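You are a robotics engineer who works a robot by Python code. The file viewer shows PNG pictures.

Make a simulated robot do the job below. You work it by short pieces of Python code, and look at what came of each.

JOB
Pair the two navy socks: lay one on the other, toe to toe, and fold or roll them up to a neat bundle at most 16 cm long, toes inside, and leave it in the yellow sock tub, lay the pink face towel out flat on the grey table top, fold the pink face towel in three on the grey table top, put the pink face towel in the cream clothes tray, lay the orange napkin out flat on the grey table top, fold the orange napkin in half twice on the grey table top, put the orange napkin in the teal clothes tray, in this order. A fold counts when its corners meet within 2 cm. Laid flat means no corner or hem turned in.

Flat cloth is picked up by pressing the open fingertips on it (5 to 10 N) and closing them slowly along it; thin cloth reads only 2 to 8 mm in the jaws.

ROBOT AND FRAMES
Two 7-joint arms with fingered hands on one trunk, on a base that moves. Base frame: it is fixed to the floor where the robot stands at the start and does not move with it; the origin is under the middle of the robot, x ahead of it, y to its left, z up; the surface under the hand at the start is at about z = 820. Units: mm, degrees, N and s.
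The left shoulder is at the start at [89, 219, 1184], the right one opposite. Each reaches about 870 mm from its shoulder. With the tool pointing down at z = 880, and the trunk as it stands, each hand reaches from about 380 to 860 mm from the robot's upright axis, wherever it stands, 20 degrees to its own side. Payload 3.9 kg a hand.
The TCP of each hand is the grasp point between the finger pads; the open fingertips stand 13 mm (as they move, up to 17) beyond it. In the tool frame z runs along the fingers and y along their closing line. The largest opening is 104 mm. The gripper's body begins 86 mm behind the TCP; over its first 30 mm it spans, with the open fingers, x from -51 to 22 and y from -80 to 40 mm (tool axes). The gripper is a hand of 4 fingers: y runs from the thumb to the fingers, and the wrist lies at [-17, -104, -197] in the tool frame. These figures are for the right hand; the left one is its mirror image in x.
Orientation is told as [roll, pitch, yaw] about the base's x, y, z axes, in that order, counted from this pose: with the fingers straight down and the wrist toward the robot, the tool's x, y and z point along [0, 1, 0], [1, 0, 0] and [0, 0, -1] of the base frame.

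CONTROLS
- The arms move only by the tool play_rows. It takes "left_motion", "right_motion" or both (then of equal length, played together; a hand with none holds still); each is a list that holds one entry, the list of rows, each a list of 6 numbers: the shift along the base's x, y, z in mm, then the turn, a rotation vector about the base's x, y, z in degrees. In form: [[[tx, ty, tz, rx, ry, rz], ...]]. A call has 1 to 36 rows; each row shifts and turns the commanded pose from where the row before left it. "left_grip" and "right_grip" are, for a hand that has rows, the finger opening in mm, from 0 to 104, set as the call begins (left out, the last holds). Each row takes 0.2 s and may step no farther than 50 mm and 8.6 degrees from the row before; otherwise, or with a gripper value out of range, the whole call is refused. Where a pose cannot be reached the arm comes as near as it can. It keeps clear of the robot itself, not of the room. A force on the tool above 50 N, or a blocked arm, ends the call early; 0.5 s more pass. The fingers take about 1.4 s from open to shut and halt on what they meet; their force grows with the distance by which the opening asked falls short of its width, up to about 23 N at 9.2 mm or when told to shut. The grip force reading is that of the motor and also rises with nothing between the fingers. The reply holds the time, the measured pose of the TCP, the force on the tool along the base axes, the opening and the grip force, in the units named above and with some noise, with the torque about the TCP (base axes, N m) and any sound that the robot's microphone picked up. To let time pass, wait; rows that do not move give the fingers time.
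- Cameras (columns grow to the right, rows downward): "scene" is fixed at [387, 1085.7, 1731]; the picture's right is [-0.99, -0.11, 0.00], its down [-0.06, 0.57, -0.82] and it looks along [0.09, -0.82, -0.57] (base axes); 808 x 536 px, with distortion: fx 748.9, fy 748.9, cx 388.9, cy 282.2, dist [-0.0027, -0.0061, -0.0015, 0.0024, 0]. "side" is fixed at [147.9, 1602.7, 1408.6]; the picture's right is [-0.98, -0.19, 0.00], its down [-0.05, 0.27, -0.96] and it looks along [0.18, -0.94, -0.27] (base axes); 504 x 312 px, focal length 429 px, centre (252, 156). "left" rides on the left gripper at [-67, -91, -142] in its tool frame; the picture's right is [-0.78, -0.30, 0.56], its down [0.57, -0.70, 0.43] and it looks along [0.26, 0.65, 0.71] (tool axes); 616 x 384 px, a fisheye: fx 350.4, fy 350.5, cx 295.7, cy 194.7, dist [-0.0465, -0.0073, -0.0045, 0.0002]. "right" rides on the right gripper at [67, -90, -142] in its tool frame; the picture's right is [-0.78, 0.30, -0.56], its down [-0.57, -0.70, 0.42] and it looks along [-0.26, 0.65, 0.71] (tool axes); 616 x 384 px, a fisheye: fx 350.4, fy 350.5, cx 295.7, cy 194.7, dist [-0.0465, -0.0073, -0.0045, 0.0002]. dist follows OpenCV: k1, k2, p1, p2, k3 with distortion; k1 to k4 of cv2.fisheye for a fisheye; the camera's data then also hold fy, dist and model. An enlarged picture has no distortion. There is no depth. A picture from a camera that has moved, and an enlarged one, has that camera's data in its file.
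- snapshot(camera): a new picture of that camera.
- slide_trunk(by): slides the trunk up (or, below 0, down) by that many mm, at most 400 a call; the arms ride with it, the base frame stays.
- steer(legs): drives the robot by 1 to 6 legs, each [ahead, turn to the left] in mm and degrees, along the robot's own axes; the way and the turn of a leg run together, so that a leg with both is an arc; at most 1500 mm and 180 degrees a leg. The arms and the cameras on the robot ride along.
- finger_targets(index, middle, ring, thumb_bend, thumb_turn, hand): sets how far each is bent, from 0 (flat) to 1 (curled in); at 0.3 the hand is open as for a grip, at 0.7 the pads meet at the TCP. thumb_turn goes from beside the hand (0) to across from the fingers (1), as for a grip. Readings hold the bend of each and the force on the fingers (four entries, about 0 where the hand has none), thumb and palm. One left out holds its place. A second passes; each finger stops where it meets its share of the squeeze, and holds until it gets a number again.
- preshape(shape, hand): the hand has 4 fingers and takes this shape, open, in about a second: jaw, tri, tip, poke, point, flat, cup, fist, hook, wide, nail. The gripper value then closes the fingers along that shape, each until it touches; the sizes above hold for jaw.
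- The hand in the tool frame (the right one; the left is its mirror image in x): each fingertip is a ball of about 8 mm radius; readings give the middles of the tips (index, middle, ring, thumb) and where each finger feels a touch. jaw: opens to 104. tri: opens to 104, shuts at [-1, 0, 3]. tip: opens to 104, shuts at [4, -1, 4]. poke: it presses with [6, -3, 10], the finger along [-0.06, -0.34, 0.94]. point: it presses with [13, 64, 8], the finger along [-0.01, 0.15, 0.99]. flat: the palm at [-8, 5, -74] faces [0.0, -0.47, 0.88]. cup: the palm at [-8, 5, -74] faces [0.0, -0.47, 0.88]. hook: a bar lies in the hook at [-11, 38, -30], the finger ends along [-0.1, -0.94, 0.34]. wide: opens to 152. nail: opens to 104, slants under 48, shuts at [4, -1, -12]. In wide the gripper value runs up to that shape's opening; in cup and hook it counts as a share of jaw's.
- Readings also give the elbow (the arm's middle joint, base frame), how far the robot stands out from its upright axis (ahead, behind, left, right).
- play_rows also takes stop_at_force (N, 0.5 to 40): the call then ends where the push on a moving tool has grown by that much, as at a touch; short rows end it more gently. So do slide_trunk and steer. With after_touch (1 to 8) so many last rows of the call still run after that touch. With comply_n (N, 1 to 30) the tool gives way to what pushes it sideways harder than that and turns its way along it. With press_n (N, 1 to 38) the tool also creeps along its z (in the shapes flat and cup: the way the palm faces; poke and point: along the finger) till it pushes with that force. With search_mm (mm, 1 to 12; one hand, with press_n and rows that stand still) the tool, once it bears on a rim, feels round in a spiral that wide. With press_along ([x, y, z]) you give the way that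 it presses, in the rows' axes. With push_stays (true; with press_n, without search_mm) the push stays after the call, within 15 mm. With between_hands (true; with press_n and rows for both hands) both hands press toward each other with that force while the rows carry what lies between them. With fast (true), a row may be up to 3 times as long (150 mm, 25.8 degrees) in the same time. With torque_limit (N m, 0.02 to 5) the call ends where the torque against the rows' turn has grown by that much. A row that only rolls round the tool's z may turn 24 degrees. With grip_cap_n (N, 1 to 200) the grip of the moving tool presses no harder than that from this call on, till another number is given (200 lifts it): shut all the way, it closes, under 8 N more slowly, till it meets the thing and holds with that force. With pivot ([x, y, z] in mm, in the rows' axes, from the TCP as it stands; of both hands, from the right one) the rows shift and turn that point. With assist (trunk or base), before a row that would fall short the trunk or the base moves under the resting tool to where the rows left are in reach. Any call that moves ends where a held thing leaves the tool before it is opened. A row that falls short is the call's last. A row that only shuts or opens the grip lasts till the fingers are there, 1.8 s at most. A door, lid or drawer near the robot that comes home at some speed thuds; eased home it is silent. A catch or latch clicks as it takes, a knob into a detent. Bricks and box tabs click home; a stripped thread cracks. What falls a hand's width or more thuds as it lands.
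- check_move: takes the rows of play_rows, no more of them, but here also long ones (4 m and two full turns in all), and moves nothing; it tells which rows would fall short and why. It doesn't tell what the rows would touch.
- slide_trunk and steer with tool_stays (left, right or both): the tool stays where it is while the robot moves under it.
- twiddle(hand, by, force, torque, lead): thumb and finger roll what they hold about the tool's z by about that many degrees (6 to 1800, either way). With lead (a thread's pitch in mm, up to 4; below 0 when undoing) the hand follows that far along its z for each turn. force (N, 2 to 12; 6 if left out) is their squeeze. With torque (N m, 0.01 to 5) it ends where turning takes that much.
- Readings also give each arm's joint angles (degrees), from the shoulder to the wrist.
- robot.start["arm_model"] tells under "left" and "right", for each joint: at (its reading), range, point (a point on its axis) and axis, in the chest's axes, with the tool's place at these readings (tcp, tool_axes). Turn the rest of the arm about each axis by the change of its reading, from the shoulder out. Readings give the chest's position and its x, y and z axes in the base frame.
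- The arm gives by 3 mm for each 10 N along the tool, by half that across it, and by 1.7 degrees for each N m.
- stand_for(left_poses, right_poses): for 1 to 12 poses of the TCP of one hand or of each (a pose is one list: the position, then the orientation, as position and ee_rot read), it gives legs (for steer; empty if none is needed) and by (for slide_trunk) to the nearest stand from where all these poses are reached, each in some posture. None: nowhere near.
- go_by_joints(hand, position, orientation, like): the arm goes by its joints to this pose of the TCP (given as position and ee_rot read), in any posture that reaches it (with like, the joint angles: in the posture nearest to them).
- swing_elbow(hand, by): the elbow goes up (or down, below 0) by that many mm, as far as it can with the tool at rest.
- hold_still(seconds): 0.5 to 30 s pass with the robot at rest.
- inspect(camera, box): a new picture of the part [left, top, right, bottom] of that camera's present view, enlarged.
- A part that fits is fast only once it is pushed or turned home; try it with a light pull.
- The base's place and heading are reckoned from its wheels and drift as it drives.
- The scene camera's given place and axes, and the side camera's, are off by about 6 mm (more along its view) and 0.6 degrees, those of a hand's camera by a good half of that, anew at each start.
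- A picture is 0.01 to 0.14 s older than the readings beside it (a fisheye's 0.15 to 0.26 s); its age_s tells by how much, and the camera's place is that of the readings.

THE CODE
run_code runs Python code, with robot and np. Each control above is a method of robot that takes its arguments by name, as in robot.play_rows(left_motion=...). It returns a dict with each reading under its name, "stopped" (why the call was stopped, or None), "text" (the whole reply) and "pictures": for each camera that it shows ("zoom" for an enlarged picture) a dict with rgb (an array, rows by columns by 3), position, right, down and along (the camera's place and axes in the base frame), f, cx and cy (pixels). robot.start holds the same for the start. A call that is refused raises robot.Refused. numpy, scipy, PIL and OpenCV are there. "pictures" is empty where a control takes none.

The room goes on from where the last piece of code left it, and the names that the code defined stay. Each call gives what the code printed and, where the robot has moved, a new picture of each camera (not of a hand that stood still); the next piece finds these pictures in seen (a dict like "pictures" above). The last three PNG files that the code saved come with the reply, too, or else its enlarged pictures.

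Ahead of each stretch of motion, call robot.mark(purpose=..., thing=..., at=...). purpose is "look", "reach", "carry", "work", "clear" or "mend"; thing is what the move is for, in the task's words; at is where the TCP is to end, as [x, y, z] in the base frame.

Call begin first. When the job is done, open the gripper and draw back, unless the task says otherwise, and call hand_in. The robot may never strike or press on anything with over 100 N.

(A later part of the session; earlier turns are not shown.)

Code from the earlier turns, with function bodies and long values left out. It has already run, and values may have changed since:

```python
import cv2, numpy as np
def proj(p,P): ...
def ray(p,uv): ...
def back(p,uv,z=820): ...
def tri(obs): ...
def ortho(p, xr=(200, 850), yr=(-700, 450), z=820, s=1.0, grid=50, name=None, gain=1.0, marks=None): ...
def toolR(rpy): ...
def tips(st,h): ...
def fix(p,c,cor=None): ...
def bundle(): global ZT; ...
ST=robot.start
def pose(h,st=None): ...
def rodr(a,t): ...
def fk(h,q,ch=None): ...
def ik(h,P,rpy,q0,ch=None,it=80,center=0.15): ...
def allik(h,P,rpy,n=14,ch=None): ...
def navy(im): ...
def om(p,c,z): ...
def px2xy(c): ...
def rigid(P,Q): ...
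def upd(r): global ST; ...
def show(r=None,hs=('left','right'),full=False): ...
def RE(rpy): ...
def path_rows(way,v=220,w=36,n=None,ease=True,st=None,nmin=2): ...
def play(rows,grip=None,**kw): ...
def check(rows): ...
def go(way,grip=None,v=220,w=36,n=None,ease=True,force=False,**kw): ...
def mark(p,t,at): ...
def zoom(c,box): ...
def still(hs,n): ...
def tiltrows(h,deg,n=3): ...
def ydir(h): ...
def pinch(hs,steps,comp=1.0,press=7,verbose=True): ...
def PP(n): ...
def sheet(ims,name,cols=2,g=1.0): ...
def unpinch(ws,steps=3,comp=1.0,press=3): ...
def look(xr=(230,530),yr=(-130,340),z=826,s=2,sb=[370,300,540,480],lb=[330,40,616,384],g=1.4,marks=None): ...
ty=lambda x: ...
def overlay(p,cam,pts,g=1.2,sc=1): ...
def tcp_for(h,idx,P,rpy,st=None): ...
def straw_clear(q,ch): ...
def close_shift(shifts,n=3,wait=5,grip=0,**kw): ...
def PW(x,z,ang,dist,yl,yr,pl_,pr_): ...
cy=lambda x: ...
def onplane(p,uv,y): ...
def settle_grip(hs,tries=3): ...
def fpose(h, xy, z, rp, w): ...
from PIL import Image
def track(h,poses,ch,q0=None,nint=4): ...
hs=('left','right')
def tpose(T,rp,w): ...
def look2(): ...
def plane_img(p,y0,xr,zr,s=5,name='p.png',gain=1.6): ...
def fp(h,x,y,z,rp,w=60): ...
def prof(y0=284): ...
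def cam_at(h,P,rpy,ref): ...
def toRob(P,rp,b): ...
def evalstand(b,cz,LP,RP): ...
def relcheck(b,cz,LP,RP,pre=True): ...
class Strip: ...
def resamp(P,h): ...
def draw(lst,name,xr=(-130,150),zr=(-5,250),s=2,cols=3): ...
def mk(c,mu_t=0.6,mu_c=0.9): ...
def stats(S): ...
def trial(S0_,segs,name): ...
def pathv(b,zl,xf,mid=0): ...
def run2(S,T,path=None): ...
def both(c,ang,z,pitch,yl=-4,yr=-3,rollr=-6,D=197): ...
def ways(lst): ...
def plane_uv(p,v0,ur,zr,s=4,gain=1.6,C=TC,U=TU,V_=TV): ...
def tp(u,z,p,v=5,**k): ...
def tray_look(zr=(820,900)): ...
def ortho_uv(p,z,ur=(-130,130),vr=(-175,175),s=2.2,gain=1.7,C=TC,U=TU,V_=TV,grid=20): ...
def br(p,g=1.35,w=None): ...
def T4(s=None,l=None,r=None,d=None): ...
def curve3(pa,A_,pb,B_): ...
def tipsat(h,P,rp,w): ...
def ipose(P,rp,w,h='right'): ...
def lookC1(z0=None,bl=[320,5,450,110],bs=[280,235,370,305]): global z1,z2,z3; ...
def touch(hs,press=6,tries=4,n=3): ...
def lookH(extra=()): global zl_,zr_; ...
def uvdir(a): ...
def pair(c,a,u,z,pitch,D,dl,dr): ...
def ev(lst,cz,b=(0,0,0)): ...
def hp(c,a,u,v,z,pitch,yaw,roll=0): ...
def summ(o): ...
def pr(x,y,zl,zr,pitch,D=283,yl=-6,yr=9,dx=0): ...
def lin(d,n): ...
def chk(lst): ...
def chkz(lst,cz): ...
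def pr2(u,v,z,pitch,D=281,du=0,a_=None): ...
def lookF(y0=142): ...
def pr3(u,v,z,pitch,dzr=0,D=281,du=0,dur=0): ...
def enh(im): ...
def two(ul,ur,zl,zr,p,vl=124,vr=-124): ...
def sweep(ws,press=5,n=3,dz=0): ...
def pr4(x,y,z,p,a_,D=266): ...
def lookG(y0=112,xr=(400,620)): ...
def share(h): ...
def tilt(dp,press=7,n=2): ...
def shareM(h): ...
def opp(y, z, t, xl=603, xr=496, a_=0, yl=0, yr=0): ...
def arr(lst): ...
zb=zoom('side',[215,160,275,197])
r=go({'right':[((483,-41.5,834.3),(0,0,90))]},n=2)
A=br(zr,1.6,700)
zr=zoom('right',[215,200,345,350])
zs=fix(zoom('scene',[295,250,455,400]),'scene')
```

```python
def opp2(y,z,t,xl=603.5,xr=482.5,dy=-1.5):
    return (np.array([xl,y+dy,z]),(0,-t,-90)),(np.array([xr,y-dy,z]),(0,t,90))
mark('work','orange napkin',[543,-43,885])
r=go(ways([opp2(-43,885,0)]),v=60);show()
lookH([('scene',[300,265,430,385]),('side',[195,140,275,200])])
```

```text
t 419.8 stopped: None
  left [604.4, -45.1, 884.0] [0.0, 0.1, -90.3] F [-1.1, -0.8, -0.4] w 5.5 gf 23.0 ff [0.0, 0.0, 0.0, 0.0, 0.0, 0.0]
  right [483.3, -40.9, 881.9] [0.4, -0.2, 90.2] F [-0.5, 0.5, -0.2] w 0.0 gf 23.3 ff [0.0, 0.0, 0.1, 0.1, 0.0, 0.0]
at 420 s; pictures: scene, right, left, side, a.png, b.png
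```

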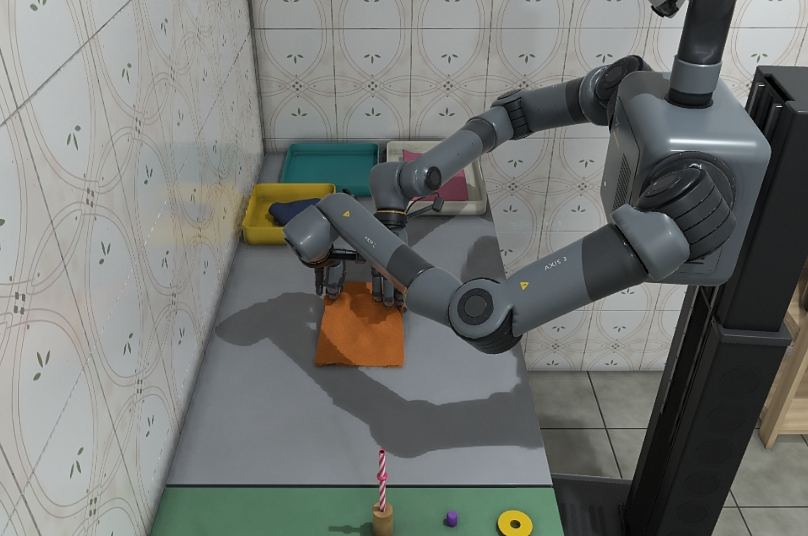

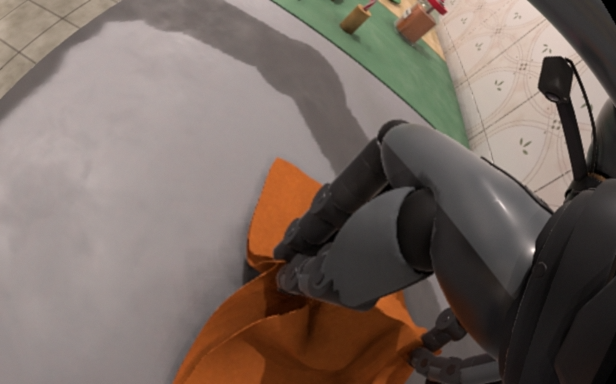

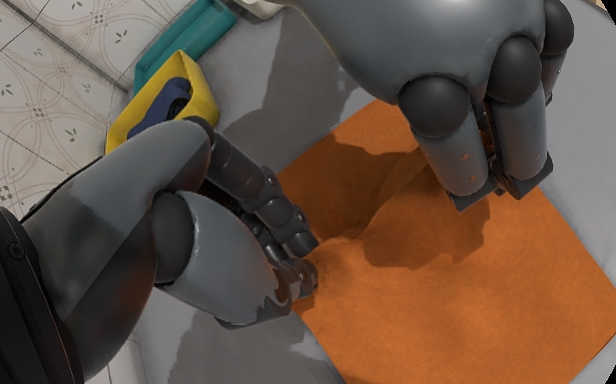

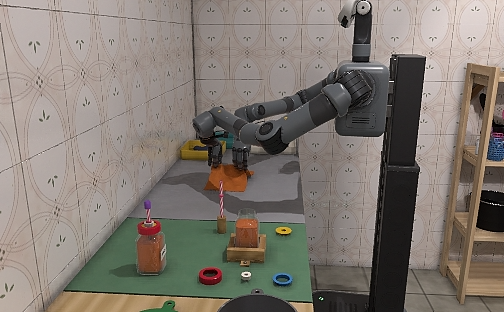

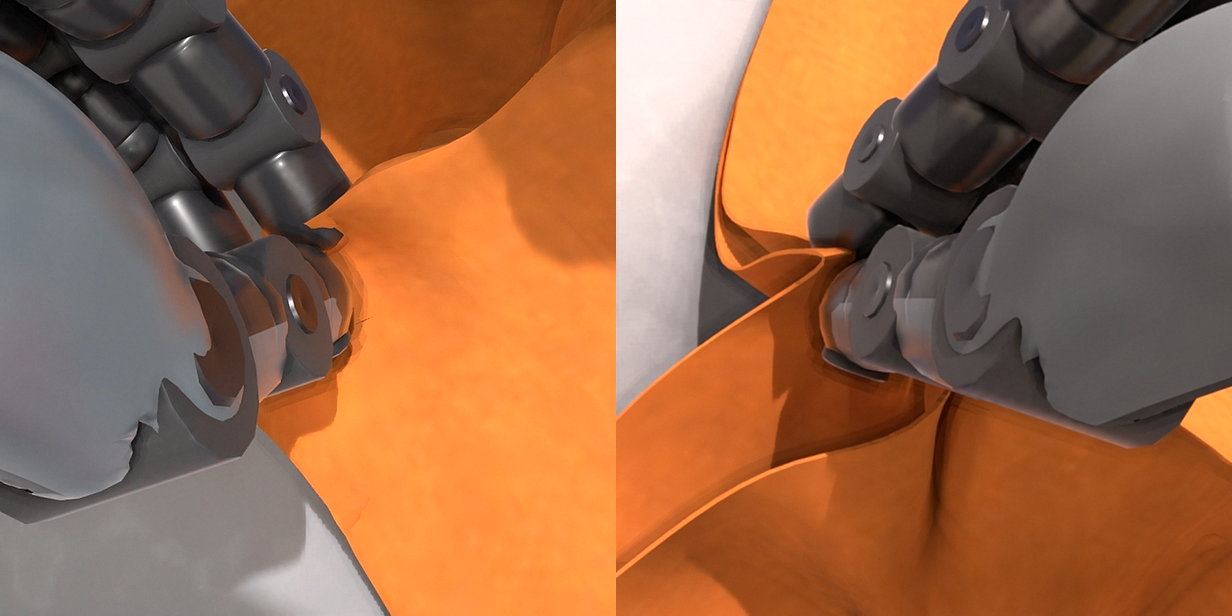

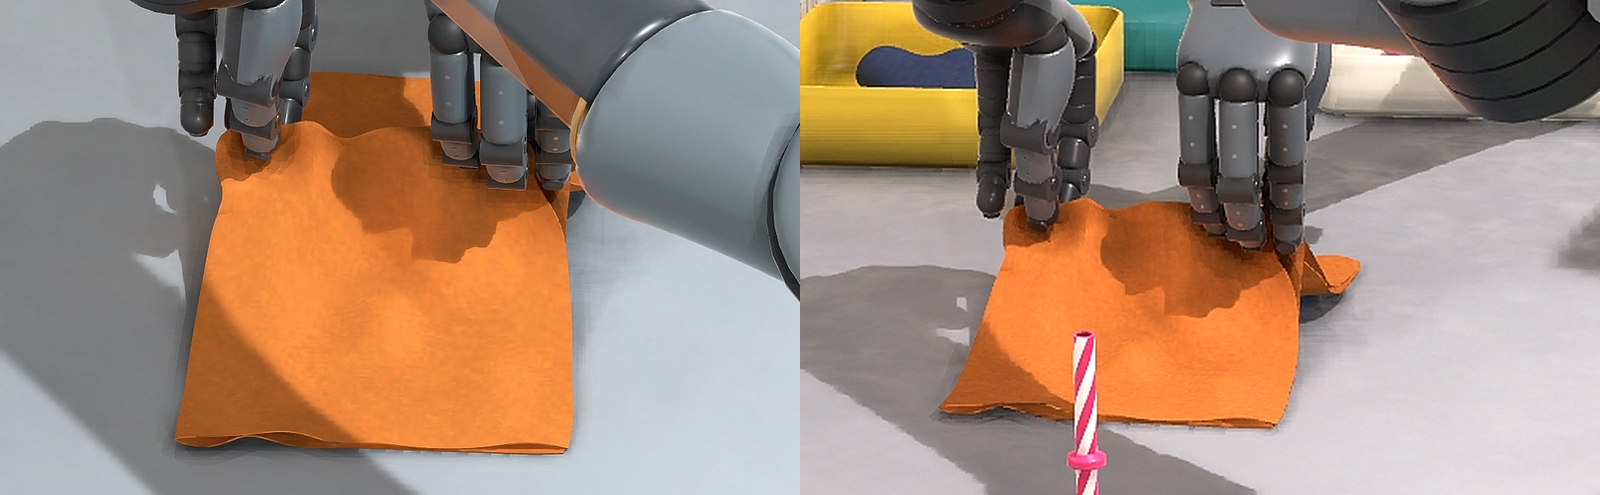

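```python
mark('work','orange napkin',[543,-60,1002])
r=go(ways([opp2(-48,950,0),opp2(-62,1002,0)]),v=110);show()
upd(robot.hold_still(seconds=0.5))
lookH([('scene',[300,225,430,345]),('side',[195,115,275,195])])
```

```text
t 422.1 stopped: None
  left [604.2, -64.6, 1002.5] [-0.4, -0.1, -89.6] F [0.0, 1.1, 0.6] w 5.5 gf 23.1 ff [0.0, 0.0, 0.1, 0.1, 0.0, 0.0]
  right [482.7, -60.9, 1004.4] [-0.1, 0.0, 89.8] F [0.0, -0.9, 0.8] w 0.0 gf 23.4 ff [0.1, 0.1, 0.0, 0.0, 0.1, 0.1]
at 424 s; pictures: scene, right, left, side, a.png, b.png
```

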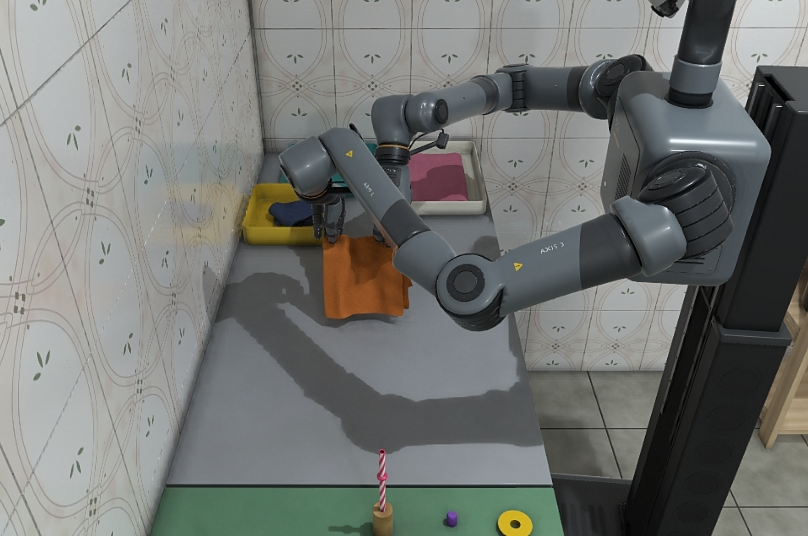

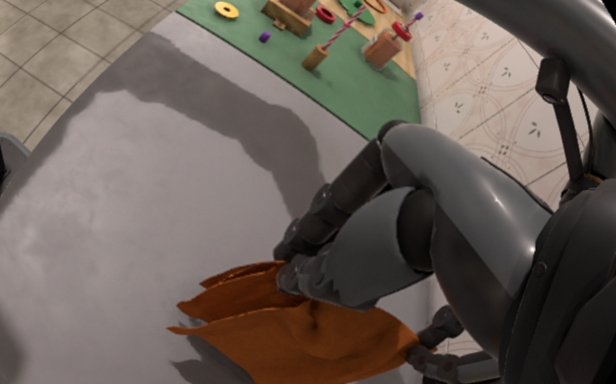

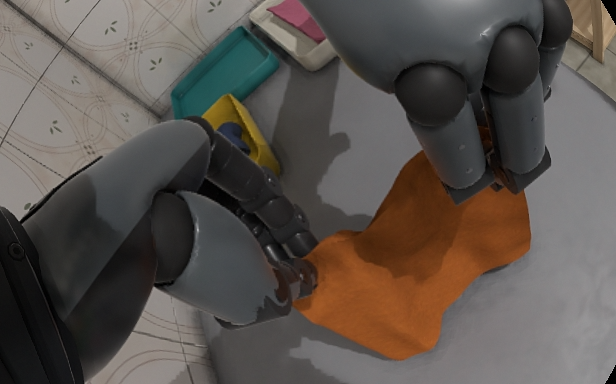

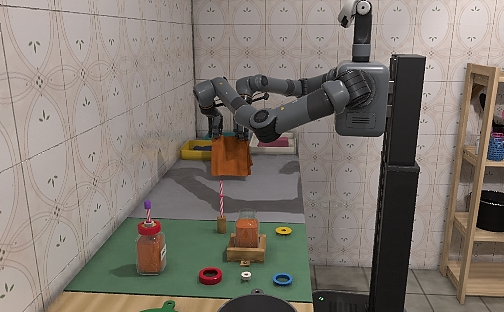

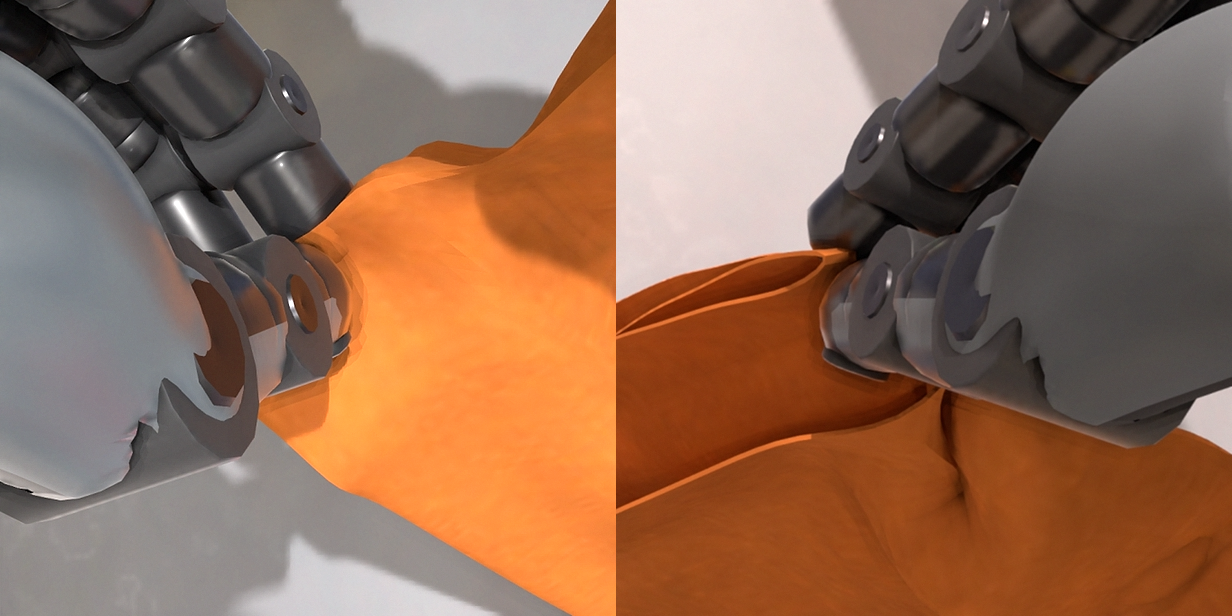

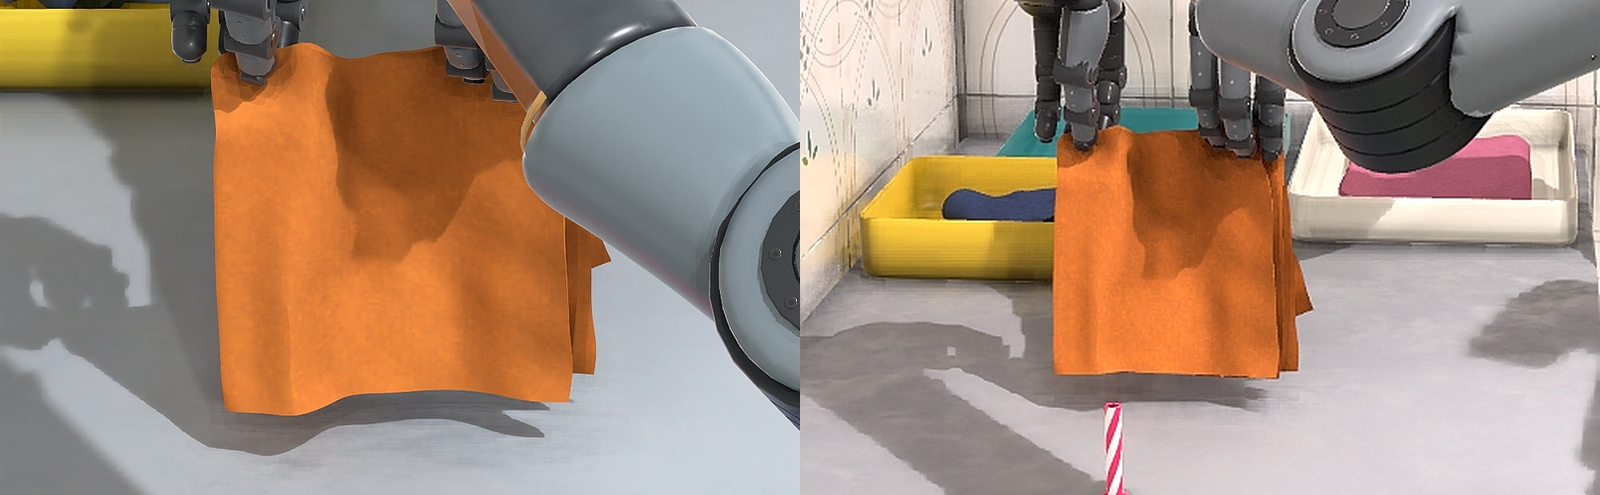

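```python
zs=fix(zoom('scene',[375,265,425,325]),'scene');zd=fix(zoom('side',[235,150,265,185]),'side');zr=fix(zoom('right',[155,235,345,384]),'right')
print(zs['rgb'].shape,zd['rgb'].shape,zr['rgb'].shape)
Image.fromarray(br(zs,1.6)).save('a.png');Image.fromarray(br(zd,1.5)).save('b.png');Image.fromarray(br(zr,1.7,1232)).save('c.png')
```

```text
(539, 808, 3) (312, 504, 3) (616, 616, 3)
at 424 s; pictures: a.png, b.png, c.png
```

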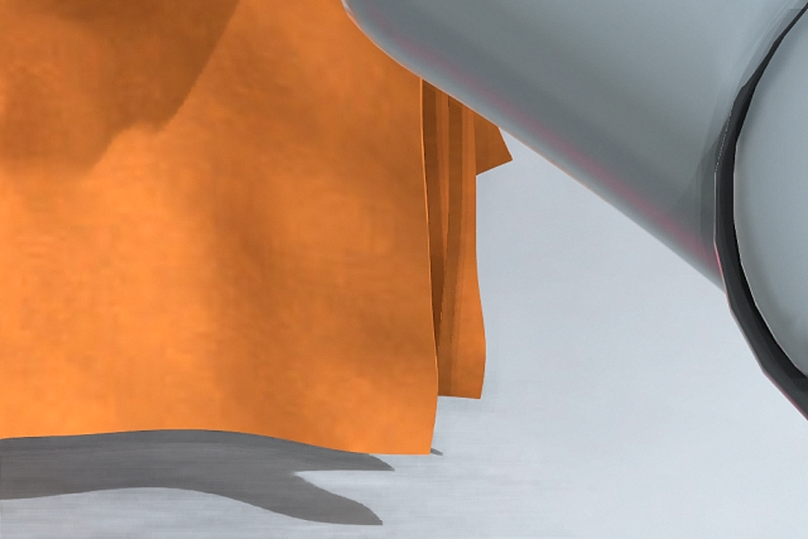

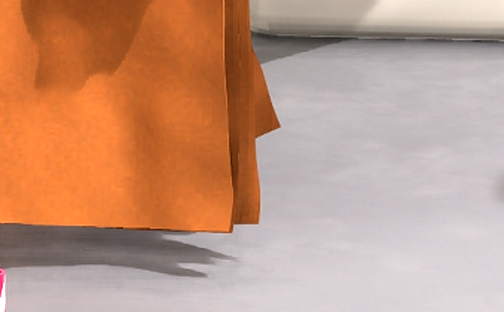

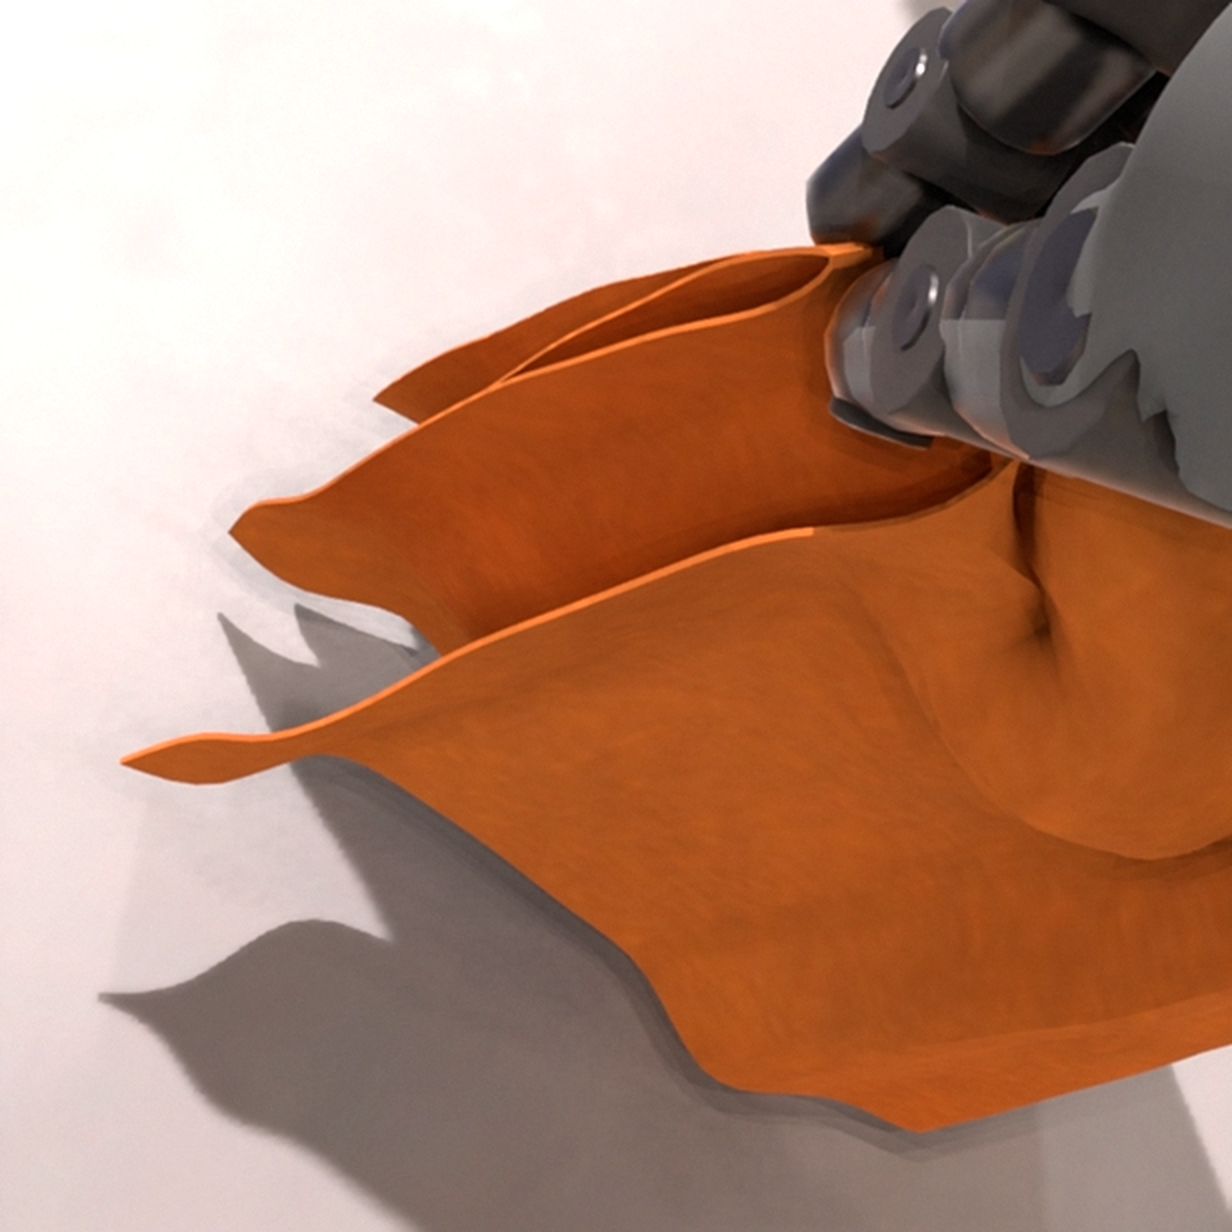

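```python
show(full=True)
s1=robot.snapshot(camera='scene')['pictures']['scene']; s2=robot.snapshot(camera='side')['pictures']['side']
Image.fromarray(s1['rgb']).save('a.png')
for nm,p,uv in [('zs',zs,None),('zd',zd,None),('zr',zr,None)]:
    print(nm,p['rgb'].shape)
for a,b in [((430,454),(232,232)),((481,398),(259,223)),((512,159),(280,127))]:
    try: print(tri([(zs,a),(zd,b)]))
    except Exception as e: print(e)
Image.fromarray(br(zs,1.5)).save('b.png');Image.fromarray(br(zd,1.5)).save('c.png')
```

```text
t 422.6 stopped: None
  left [604.0, -64.7, 1002.2] [-0.4, -0.1, -89.6] F [0.7, 0.0, -1.0] w 5.5 gf 23.1 ff [0.0, 0.0, 0.0, 0.0, 0.0, 0.0]
     q [59.8, 20.3, -39.0, 78.2, 77.4, -79.9, -36.3] elbow [347.5, 253.0, 1124.2] tips [[-7.7, 9.5, 2.8], [10.8, 10.0, 3.4], [29.9, 5.4, 0.4], [-0.5, -4.7, 0.8]]
  right [482.9, -61.1, 1004.2] [-0.1, 0.0, 89.8] F [0.1, -0.2, 0.4] w 0.0 gf 23.2 ff [0.0, 0.1, 0.0, 0.0, 0.0, 0.0]
     q [48.1, 58.6, -44.7, 119.8, 93.6, -67.5, -27.9] elbow [268.7, -430.3, 1159.1] tips [[7.3, 3.2, 4.3], [-11.5, 5.2, 4.3], [-29.2, 0.7, 0.0], [-0.8, -7.8, 4.6]]
zs (539, 808, 3)
zd (312, 504, 3)
zr (616, 616, 3)
(array([470.2, -42.9, 845.2]), [np.float64(0.5967850326838811), np.float64(0.596785032683733)])
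(array([461.6, -67.3, 842.3]), [np.float64(0.11677225664439982), np.float64(0.11677225664461718)])
(array([ 459.1, -108.6,  877.2]), [np.float64(0.0824908740137464), np.float64(0.08249087401378265)])
at 424 s; pictures: a.png, b.png, c.png
```

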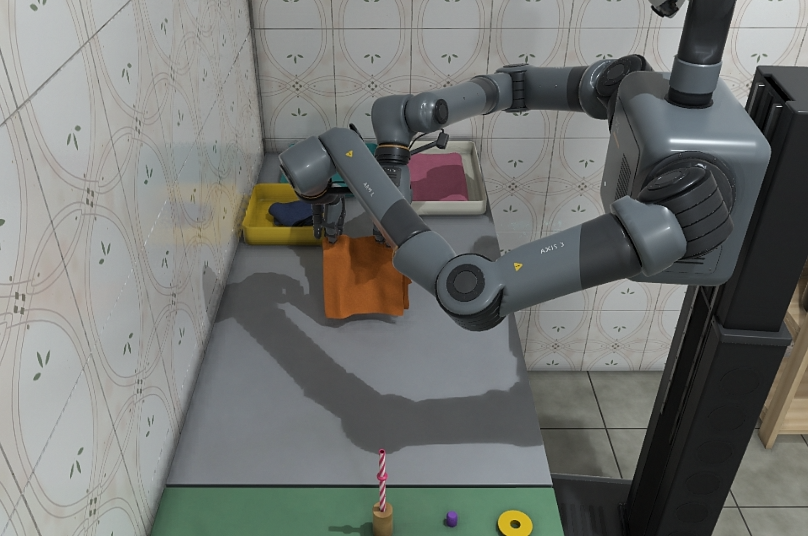

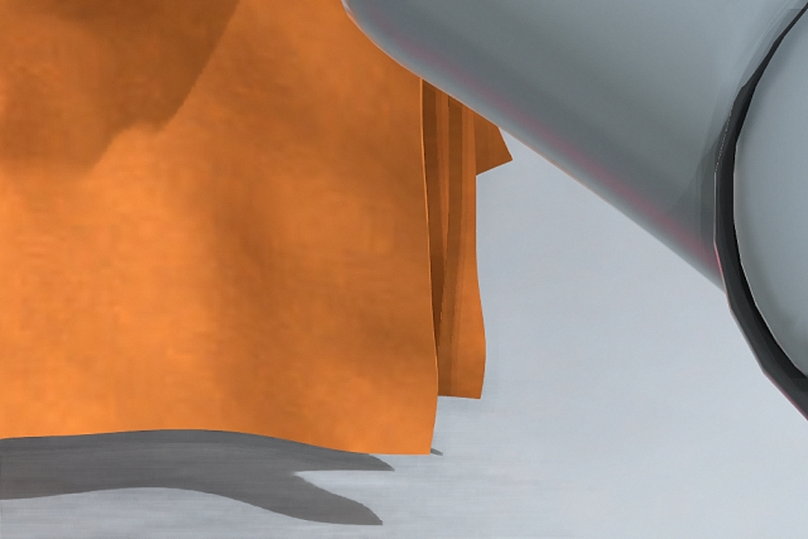

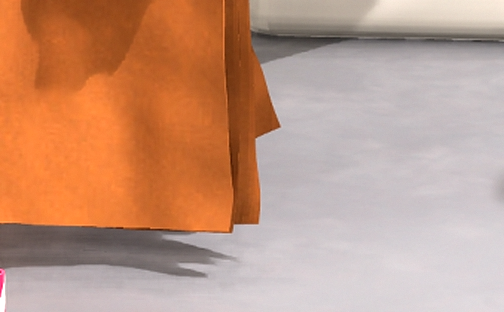

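```python
pl=robot.snapshot(camera='left')['pictures']['left']; pr=robot.snapshot(camera='right')['pictures']['right']
Image.fromarray(np.vstack([br(pl,1.4,1232),br(pr,1.4,1232)])).save('a.png')
z1=fix(zoom('right',[225,150,425,350]),'right'); z2=fix(zoom('left',[200,130,420,350]),'left')
Image.fromarray(np.hstack([br(z2,1.6),br(z1,1.6)])).save('b.png')
z3=zoom('side',[195,110,285,180]); z4=zoom('scene',[310,205,430,285])
ims=[br(z3,1.6,900),br(z4,1.6,900)]
Image.fromarray(np.vstack(ims)).save('c.png')
```

```text
at 424 s; pictures: a.png, b.png, c.png
```

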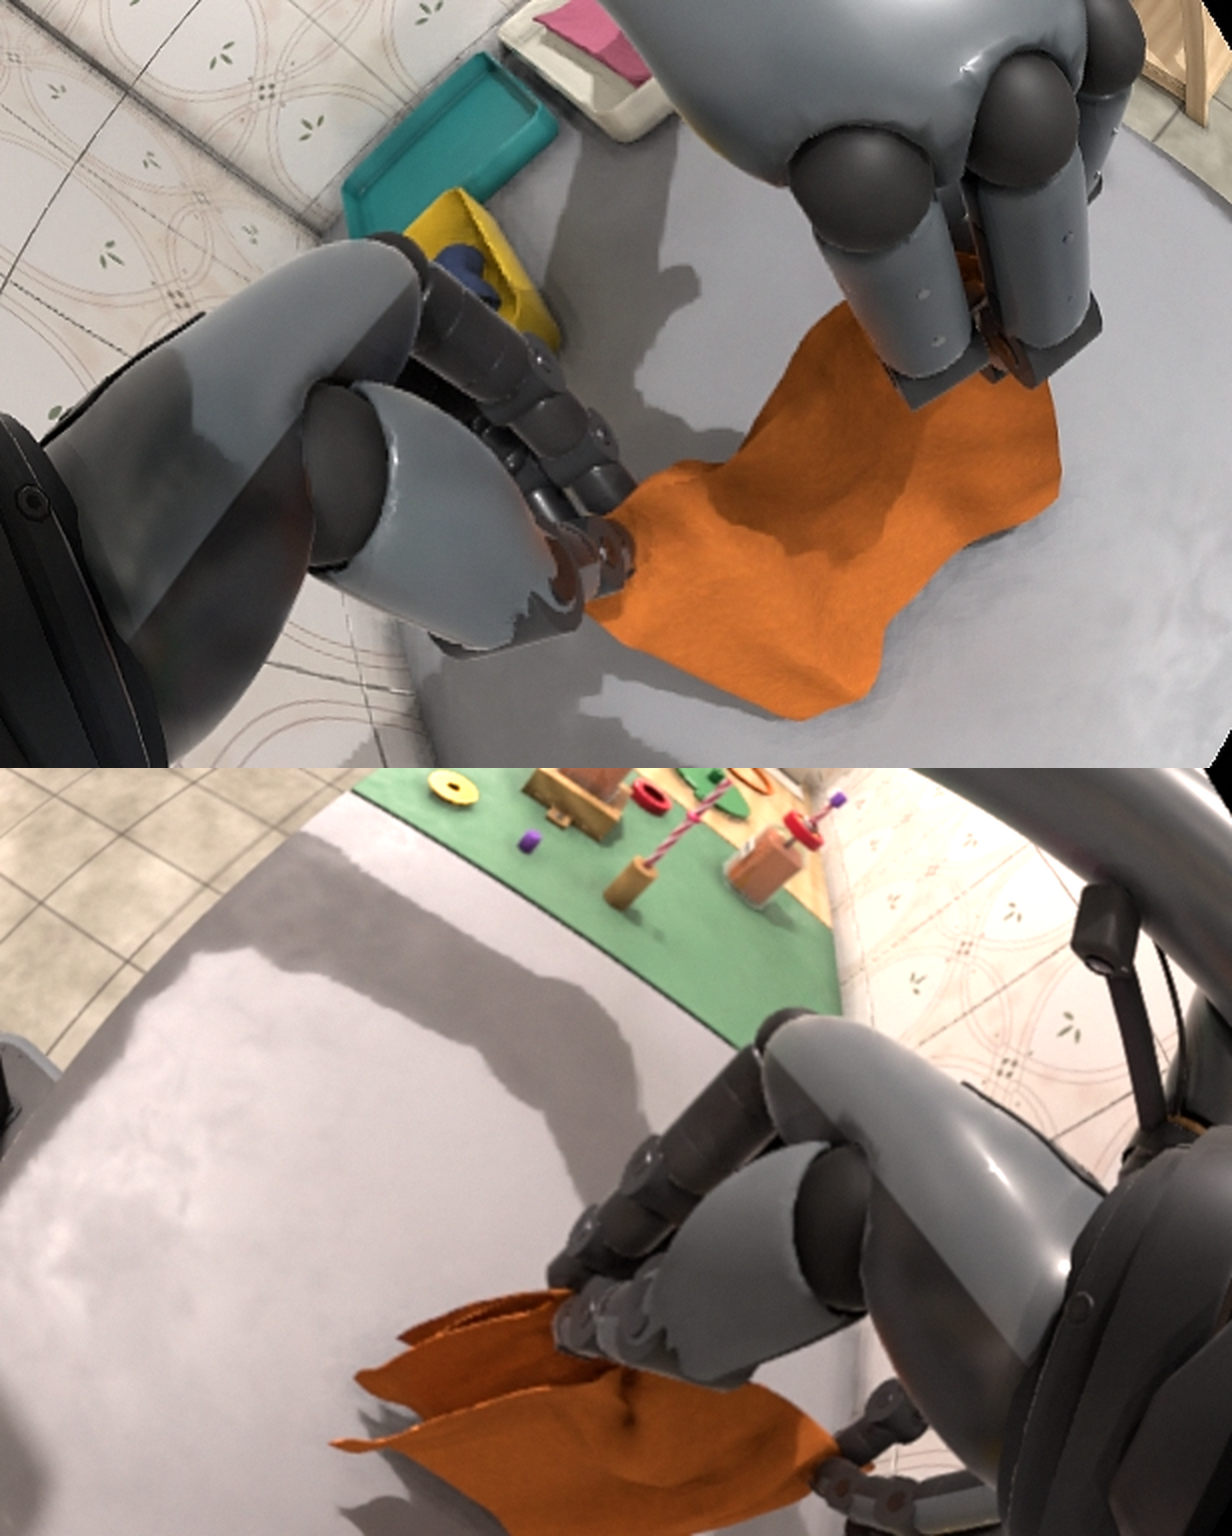

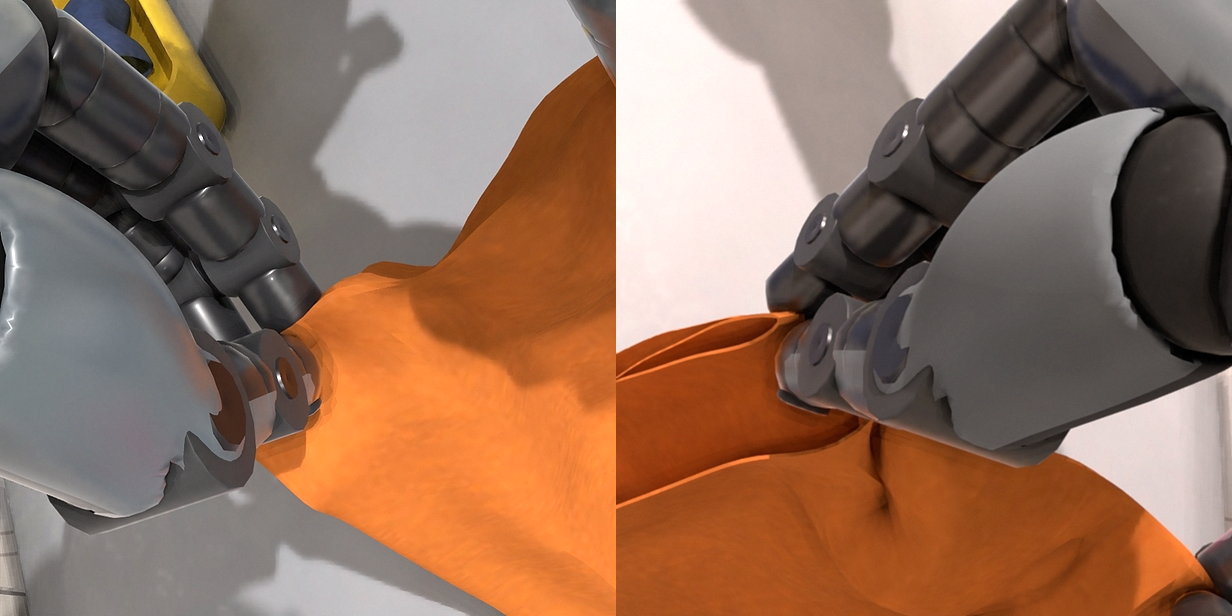

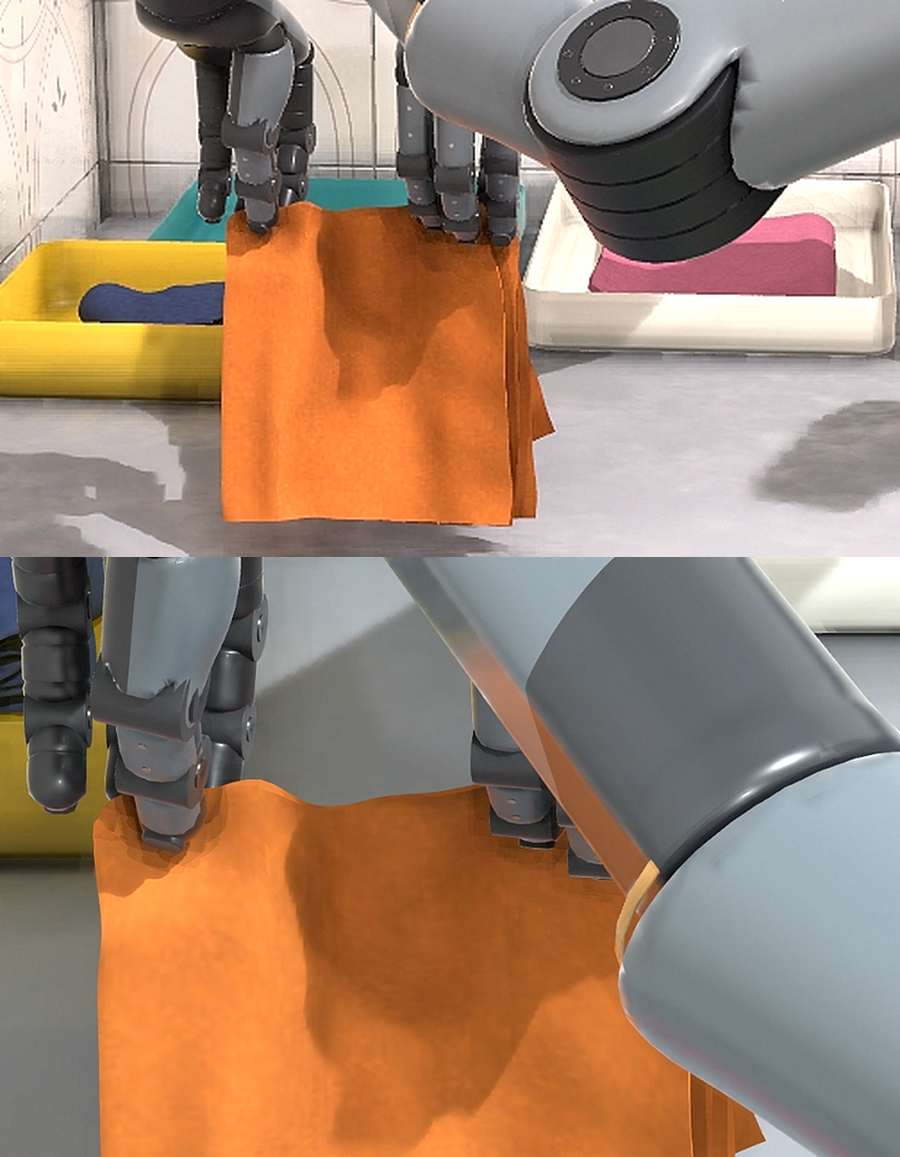

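```python
def opp3(c,th,v,z,t,D=121):
    U,V=uvdir(th);p=np.array(c,float)+V*v
    return (np.r_[p+U*D/2-V*1.5,z],(0,-t,th-90)),(np.r_[p-U*D/2+V*1.5,z],(0,t,th+90))
def same(c,th,v,z,p=0,dl=-12,dr=12,D=125,rl=0,rr=0):
    U,V=uvdir(th);q=np.array(c,float)+V*v
    return (np.r_[q+U*D/2,z],(rl,p,th-90+dl)),(np.r_[q-U*D/2,z],(rr,p,th-90+dr))
c0=(543.3,-63)
for th in (0,10,20,30):
  for c in [c0,(560,-63),(580,-80)]:
    lay=[opp3(c,th,0,1000,0),opp3(c,th,25,970,3),opp3(c,th,90,900,12),opp3(c,th,165,840,22)]
    rp=[same(c,th,165,950),same(c,th,165,834)]
    for cz in (1234,):
        print(th,c,cz,'lay',summ(ev(lay,cz)),'repinch',summ(ev(lay+rp,cz)))
```

```text
0 (543.3, -63) 1234 lay [(0.0, [43, 47, 49, 41]), (0.0, [24, 26, 37, 41])] repinch [(0.0, [43, 47, 49, 41, 33, 41]), (0.0, [24, 26, 37, 41, 1, 2])]
0 (560, -63) 1234 lay [(0.0, [42, 46, 47, 39]), (0.0, [27, 30, 40, 40])] repinch [(0.0, [42, 46, 47, 39, 31, 39]), (0.0, [27, 30, 40, 40, 4, 6])]
0 (580, -80) 1234 lay [(0.0, [41, 45, 46, 38]), (0.0, [32, 34, 44, 41])] repinch [(0.0, [41, 45, 46, 38, 31, 38]), (0.0, [32, 34, 44, 41, 4, 8])]
10 (543.3, -63) 1234 lay [(0.0, [46, 52, 52, 53]), (0.0, [28, 28, 34, 45])] repinch [(0.0, [46, 52, 52, 53, 39, 48]), (0.0, [28, 28, 34, 45, 2, 1])]
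10 (560, -63) 1234 lay [(0.0, [46, 51, 57, 52]), (0.0, [32, 32, 38, 44])] repinch [(0.0, [46, 51, 57, 52, 38, 47]), (0.0, [32, 32, 38, 44, 5, 4])]
10 (580, -80) 1234 lay [(0.0, [46, 50, 56, 51]), (0.0, [37, 37, 42, 45])] repinch [(0.0, [46, 50, 56, 51, 37, 46]), (0.0, [37, 37, 42, 45, 4, 7])]
20 (543.3, -63) 1234 lay [(0.0, [48, 46, 40, 43]), (0.0, [33, 31, 33, 43])] repinch [(0.0, [48, 46, 40, 43, 37, 47]), (0.0, [33, 31, 33, 43, 2, 3])]
20 (560, -63) 1234 lay [(0.0, [48, 51, 45, 47]), (0.0, [36, 36, 37, 46])] repinch [(0.0, [48, 51, 45, 47, 41, 52]), (0.0, [36, 36, 37, 46, 3, 6])]
20 (580, -80) 1234 lay [(0.0, [49, 55, 51, 52]), (0.0, [34, 39, 40, 47])] repinch [(0.0, [49, 55, 51, 52, 45, 54]), (0.0, [34, 39, 40, 47, 3, 10])]
30 (543.3, -63) 1234 lay [(0.0, [45, 39, 32, 30]), (0.0, [32, 35, 32, 36])] repinch [(0.0, [45, 39, 32, 30, 25, 35]), (1.6, [32, 35, 32, 36, 1, 10])]
30 (560, -63) 1234 lay [(0.0, [49, 44, 35, 34]), (0.0, [31, 36, 35, 39])] repinch [(0.0, [49, 44, 35, 34, 29, 39]), (0.3, [31, 36, 35, 39, 1, 12])]
30 (580, -80) 1234 lay [(0.0, [50, 50, 41, 38]), (0.0, [29, 34, 39, 41])] repinch [(0.0, [50, 50, 41, 38, 34, 44]), (0.0, [29, 34, 39, 41, 1, 12])]
at 424 s; pictures: none, as the robot has not moved
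```

```python
th=10;c=(560,-70)
lay=[opp3(c,th,0,1000,0),opp3(c,th,25,970,3),opp3(c,th,90,900,12),opp3(c,th,165,840,22)]
rp=[same(c,th,165,950),same(c,th,165,834)]
W=ways(lay+rp)
for h in hs:
    for o in track(h,W[h],np.array([0,0,1234.]),nint=6): print(h,o)
print(robot.start['arm_model']['left']['range'])
print(chk(lay)); print(chk(lay+rp))
```

```text
left (np.float64(0.0), np.float64(49.0), array([ 67.,  29., -53.,  80.,  84., -66., -25.]), array([ 360.,  283., 1163.]), 249)
left (np.float64(0.0), np.float64(53.0), array([ 61.,  33., -53.,  84.,  85., -62., -28.]), array([ 345.,  310., 1143.]), 227)
left (np.float64(0.0), np.float64(57.3), array([ 44.,  37., -43.,  87.,  88., -58., -45.]), array([ 293.,  352., 1085.]), 178)
left (np.float64(0.0), np.float64(51.0), array([ 29.,  33., -26.,  80.,  95., -64., -68.]), array([ 239.,  356., 1034.]), 125)
left (np.float64(0.0), np.float64(39.2), array([ 50.,  45., -42.,  88.,  94., -76., -51.]), array([ 304.,  377., 1129.]), 190)
left (np.float64(0.0), np.float64(47.9), array([ 46.,  38., -49.,  77.,  91., -67., -61.]), array([ 299.,  354., 1094.]), 160)
right (np.float64(0.0), np.float64(32.3), array([ 52.,  58., -46., 112., 103., -72., -44.]), array([ 282., -423., 1170.]), 0)
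right (np.float64(0.0), np.float64(32.4), array([ 54.,  55., -53., 112.,  97., -69., -40.]), array([ 295., -408., 1167.]), 0)
right (np.float64(0.0), np.float64(38.0), array([ 60.,  42., -69., 106.,  83., -65., -29.]), array([ 331., -349., 1151.]), 0)
right (np.float64(0.0), np.float64(45.8), array([ 65.,  23., -80.,  91.,  73., -66., -20.]), array([ 355., -253., 1134.]), 0)
right (np.float64(0.0), np.float64(4.4), array([  99.,   12.,  -97.,   94.,   88., -101.,  168.]), array([ 373., -152., 1279.]), 0)
right (np.float64(0.0), np.float64(4.0), array([  89.,    3., -107.,   82.,   80.,  -92.,  168.]), array([ 363., -126., 1212.]), 0)
[[-66.0, 170.0], [-23.0, 147.0], [-147.0, 147.0], [2.0, 144.0], [-164.0, 164.0], [-115.0, 115.0], [-172.0, 172.0]]
(7, True, '')
(40, False, 'right hand would fall short: row 18 (row 18: the arm would meet the other arm; short by 1.0 mm and 5.0 degrees; another posture of the arm reaches the last pose; with assist the robot looks for a place from which the rows are in reach)\nleft fingertips at the last pose, as now bent (base frame): [[584.0, 96.0, 831.0], [603.0, 95.0, 831.0], [622.0, 99.0, 834.0], [592.0, 110.0, 833.0]]\nright fingertips at the last pose, as now bent (base frame): [[476.0, 82.0, 829.0], [460.0, 73.0, 830.0], [442.0, 71.0, 834.0], [465.0, 89.0, 830.0]]')
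at 424 s; pictures: scene, side
```

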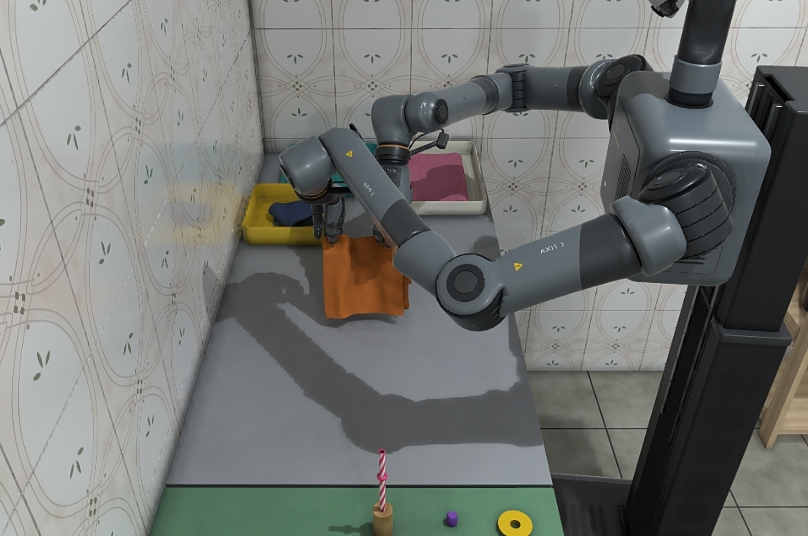

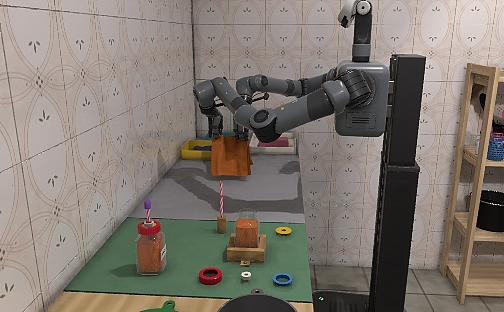

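```python
res=[]
for th in (25,35,45):
  for ce in [(520,-20),(560,-20),(600,-20),(540,30),(580,30),(540,-70),(580,-70)]:
    U,V=uvdir(th);c=np.array(ce)-V*165
    lay=[opp3(c,th,0,1000,0),opp3(c,th,25,970,3),opp3(c,th,90,900,12),opp3(c,th,165,840,22)]
    rp=[same(c,th,165,950),same(c,th,165,834)]
    print(th,ce,c.round(),summ(ev(lay+rp,1234)))
```

```text
25 (520, -20) [ 590. -170.] [(0.0, [37, 44, 53, 47, 46, 56]), (0.5, [26, 33, 37, 36, 1, 11])]
25 (560, -20) [ 630. -170.] [(0.0, [30, 38, 50, 57, 51, 51]), (0.0, [24, 30, 41, 46, 2, 14])]
25 (600, -20) [ 670. -170.] [(28.4, [21, 27, 44, 50, 48, 44]), (0.0, [20, 27, 38, 44, 2, 16])]
25 (540, 30) [ 610. -120.] [(0.0, [42, 48, 55, 51, 49, 58]), (0.0, [28, 33, 43, 46, 2, 14])]
25 (580, 30) [ 650. -120.] [(0.0, [34, 41, 51, 56, 46, 53]), (0.0, [25, 31, 40, 45, 2, 16])]
25 (540, -70) [ 610. -220.] [(0.0, [24, 33, 47, 55, 55, 49]), (0.0, [22, 29, 41, 37, 1, 12])]
25 (580, -70) [ 650. -220.] [(34.8, [17, 21, 42, 51, 50, 42]), (0.0, [19, 26, 38, 45, 2, 15])]
35 (520, -20) [ 615. -155.] [(0.0, [39, 46, 50, 42, 39, 50]), (0.7, [20, 27, 39, 37, 1, 12])]
35 (560, -20) [ 655. -155.] [(0.0, [32, 40, 53, 50, 50, 57]), (0.0, [17, 24, 37, 44, 2, 16])]
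35 (600, -20) [ 695. -155.] [(24.5, [23, 33, 49, 59, 56, 50]), (0.0, [12, 20, 34, 43, 6, 19])]
35 (540, 30) [ 635. -105.] [(0.0, [43, 50, 51, 44, 42, 53]), (0.0, [21, 27, 39, 45, 1, 14])]
35 (580, 30) [ 675. -105.] [(0.0, [36, 44, 55, 54, 53, 58]), (0.0, [17, 24, 36, 44, 3, 17])]
35 (540, -70) [ 635. -205.] [(0.0, [27, 36, 49, 50, 48, 54]), (0.0, [16, 24, 37, 38, 2, 15])]
35 (580, -70) [ 675. -205.] [(29.3, [20, 28, 46, 57, 58, 49]), (0.0, [12, 20, 34, 44, 6, 19])]
45 (520, -20) [ 637. -137.] [(0.0, [41, 48, 47, 40, 33, 45]), (0.0, [14, 22, 36, 39, 3, 16])]
45 (560, -20) [ 677. -137.] [(0.0, [35, 43, 54, 48, 43, 55]), (0.0, [8, 17, 33, 43, 8, 20])]
45 (600, -20) [ 717. -137.] [(16.0, [27, 38, 53, 56, 54, 57]), (31.1, [2, 7, 28, 41, 12, 24])]
45 (540, 30) [657. -87.] [(0.0, [45, 52, 48, 41, 36, 47]), (0.0, [13, 21, 35, 44, 4, 17])]
45 (580, 30) [697. -87.] [(0.0, [39, 46, 57, 49, 46, 58]), (1635.2, [4, 1, 1, 1, 1, 1])]
45 (540, -70) [ 657. -187.] [(0.0, [30, 39, 51, 48, 42, 53]), (0.0, [9, 18, 33, 40, 9, 21])]
45 (580, -70) [ 697. -187.] [(18.3, [24, 34, 49, 56, 52, 54]), (1650.8, [1, 1, 1, 1, 1, 1])]
at 424 s; pictures: none, as the robot has not moved
```

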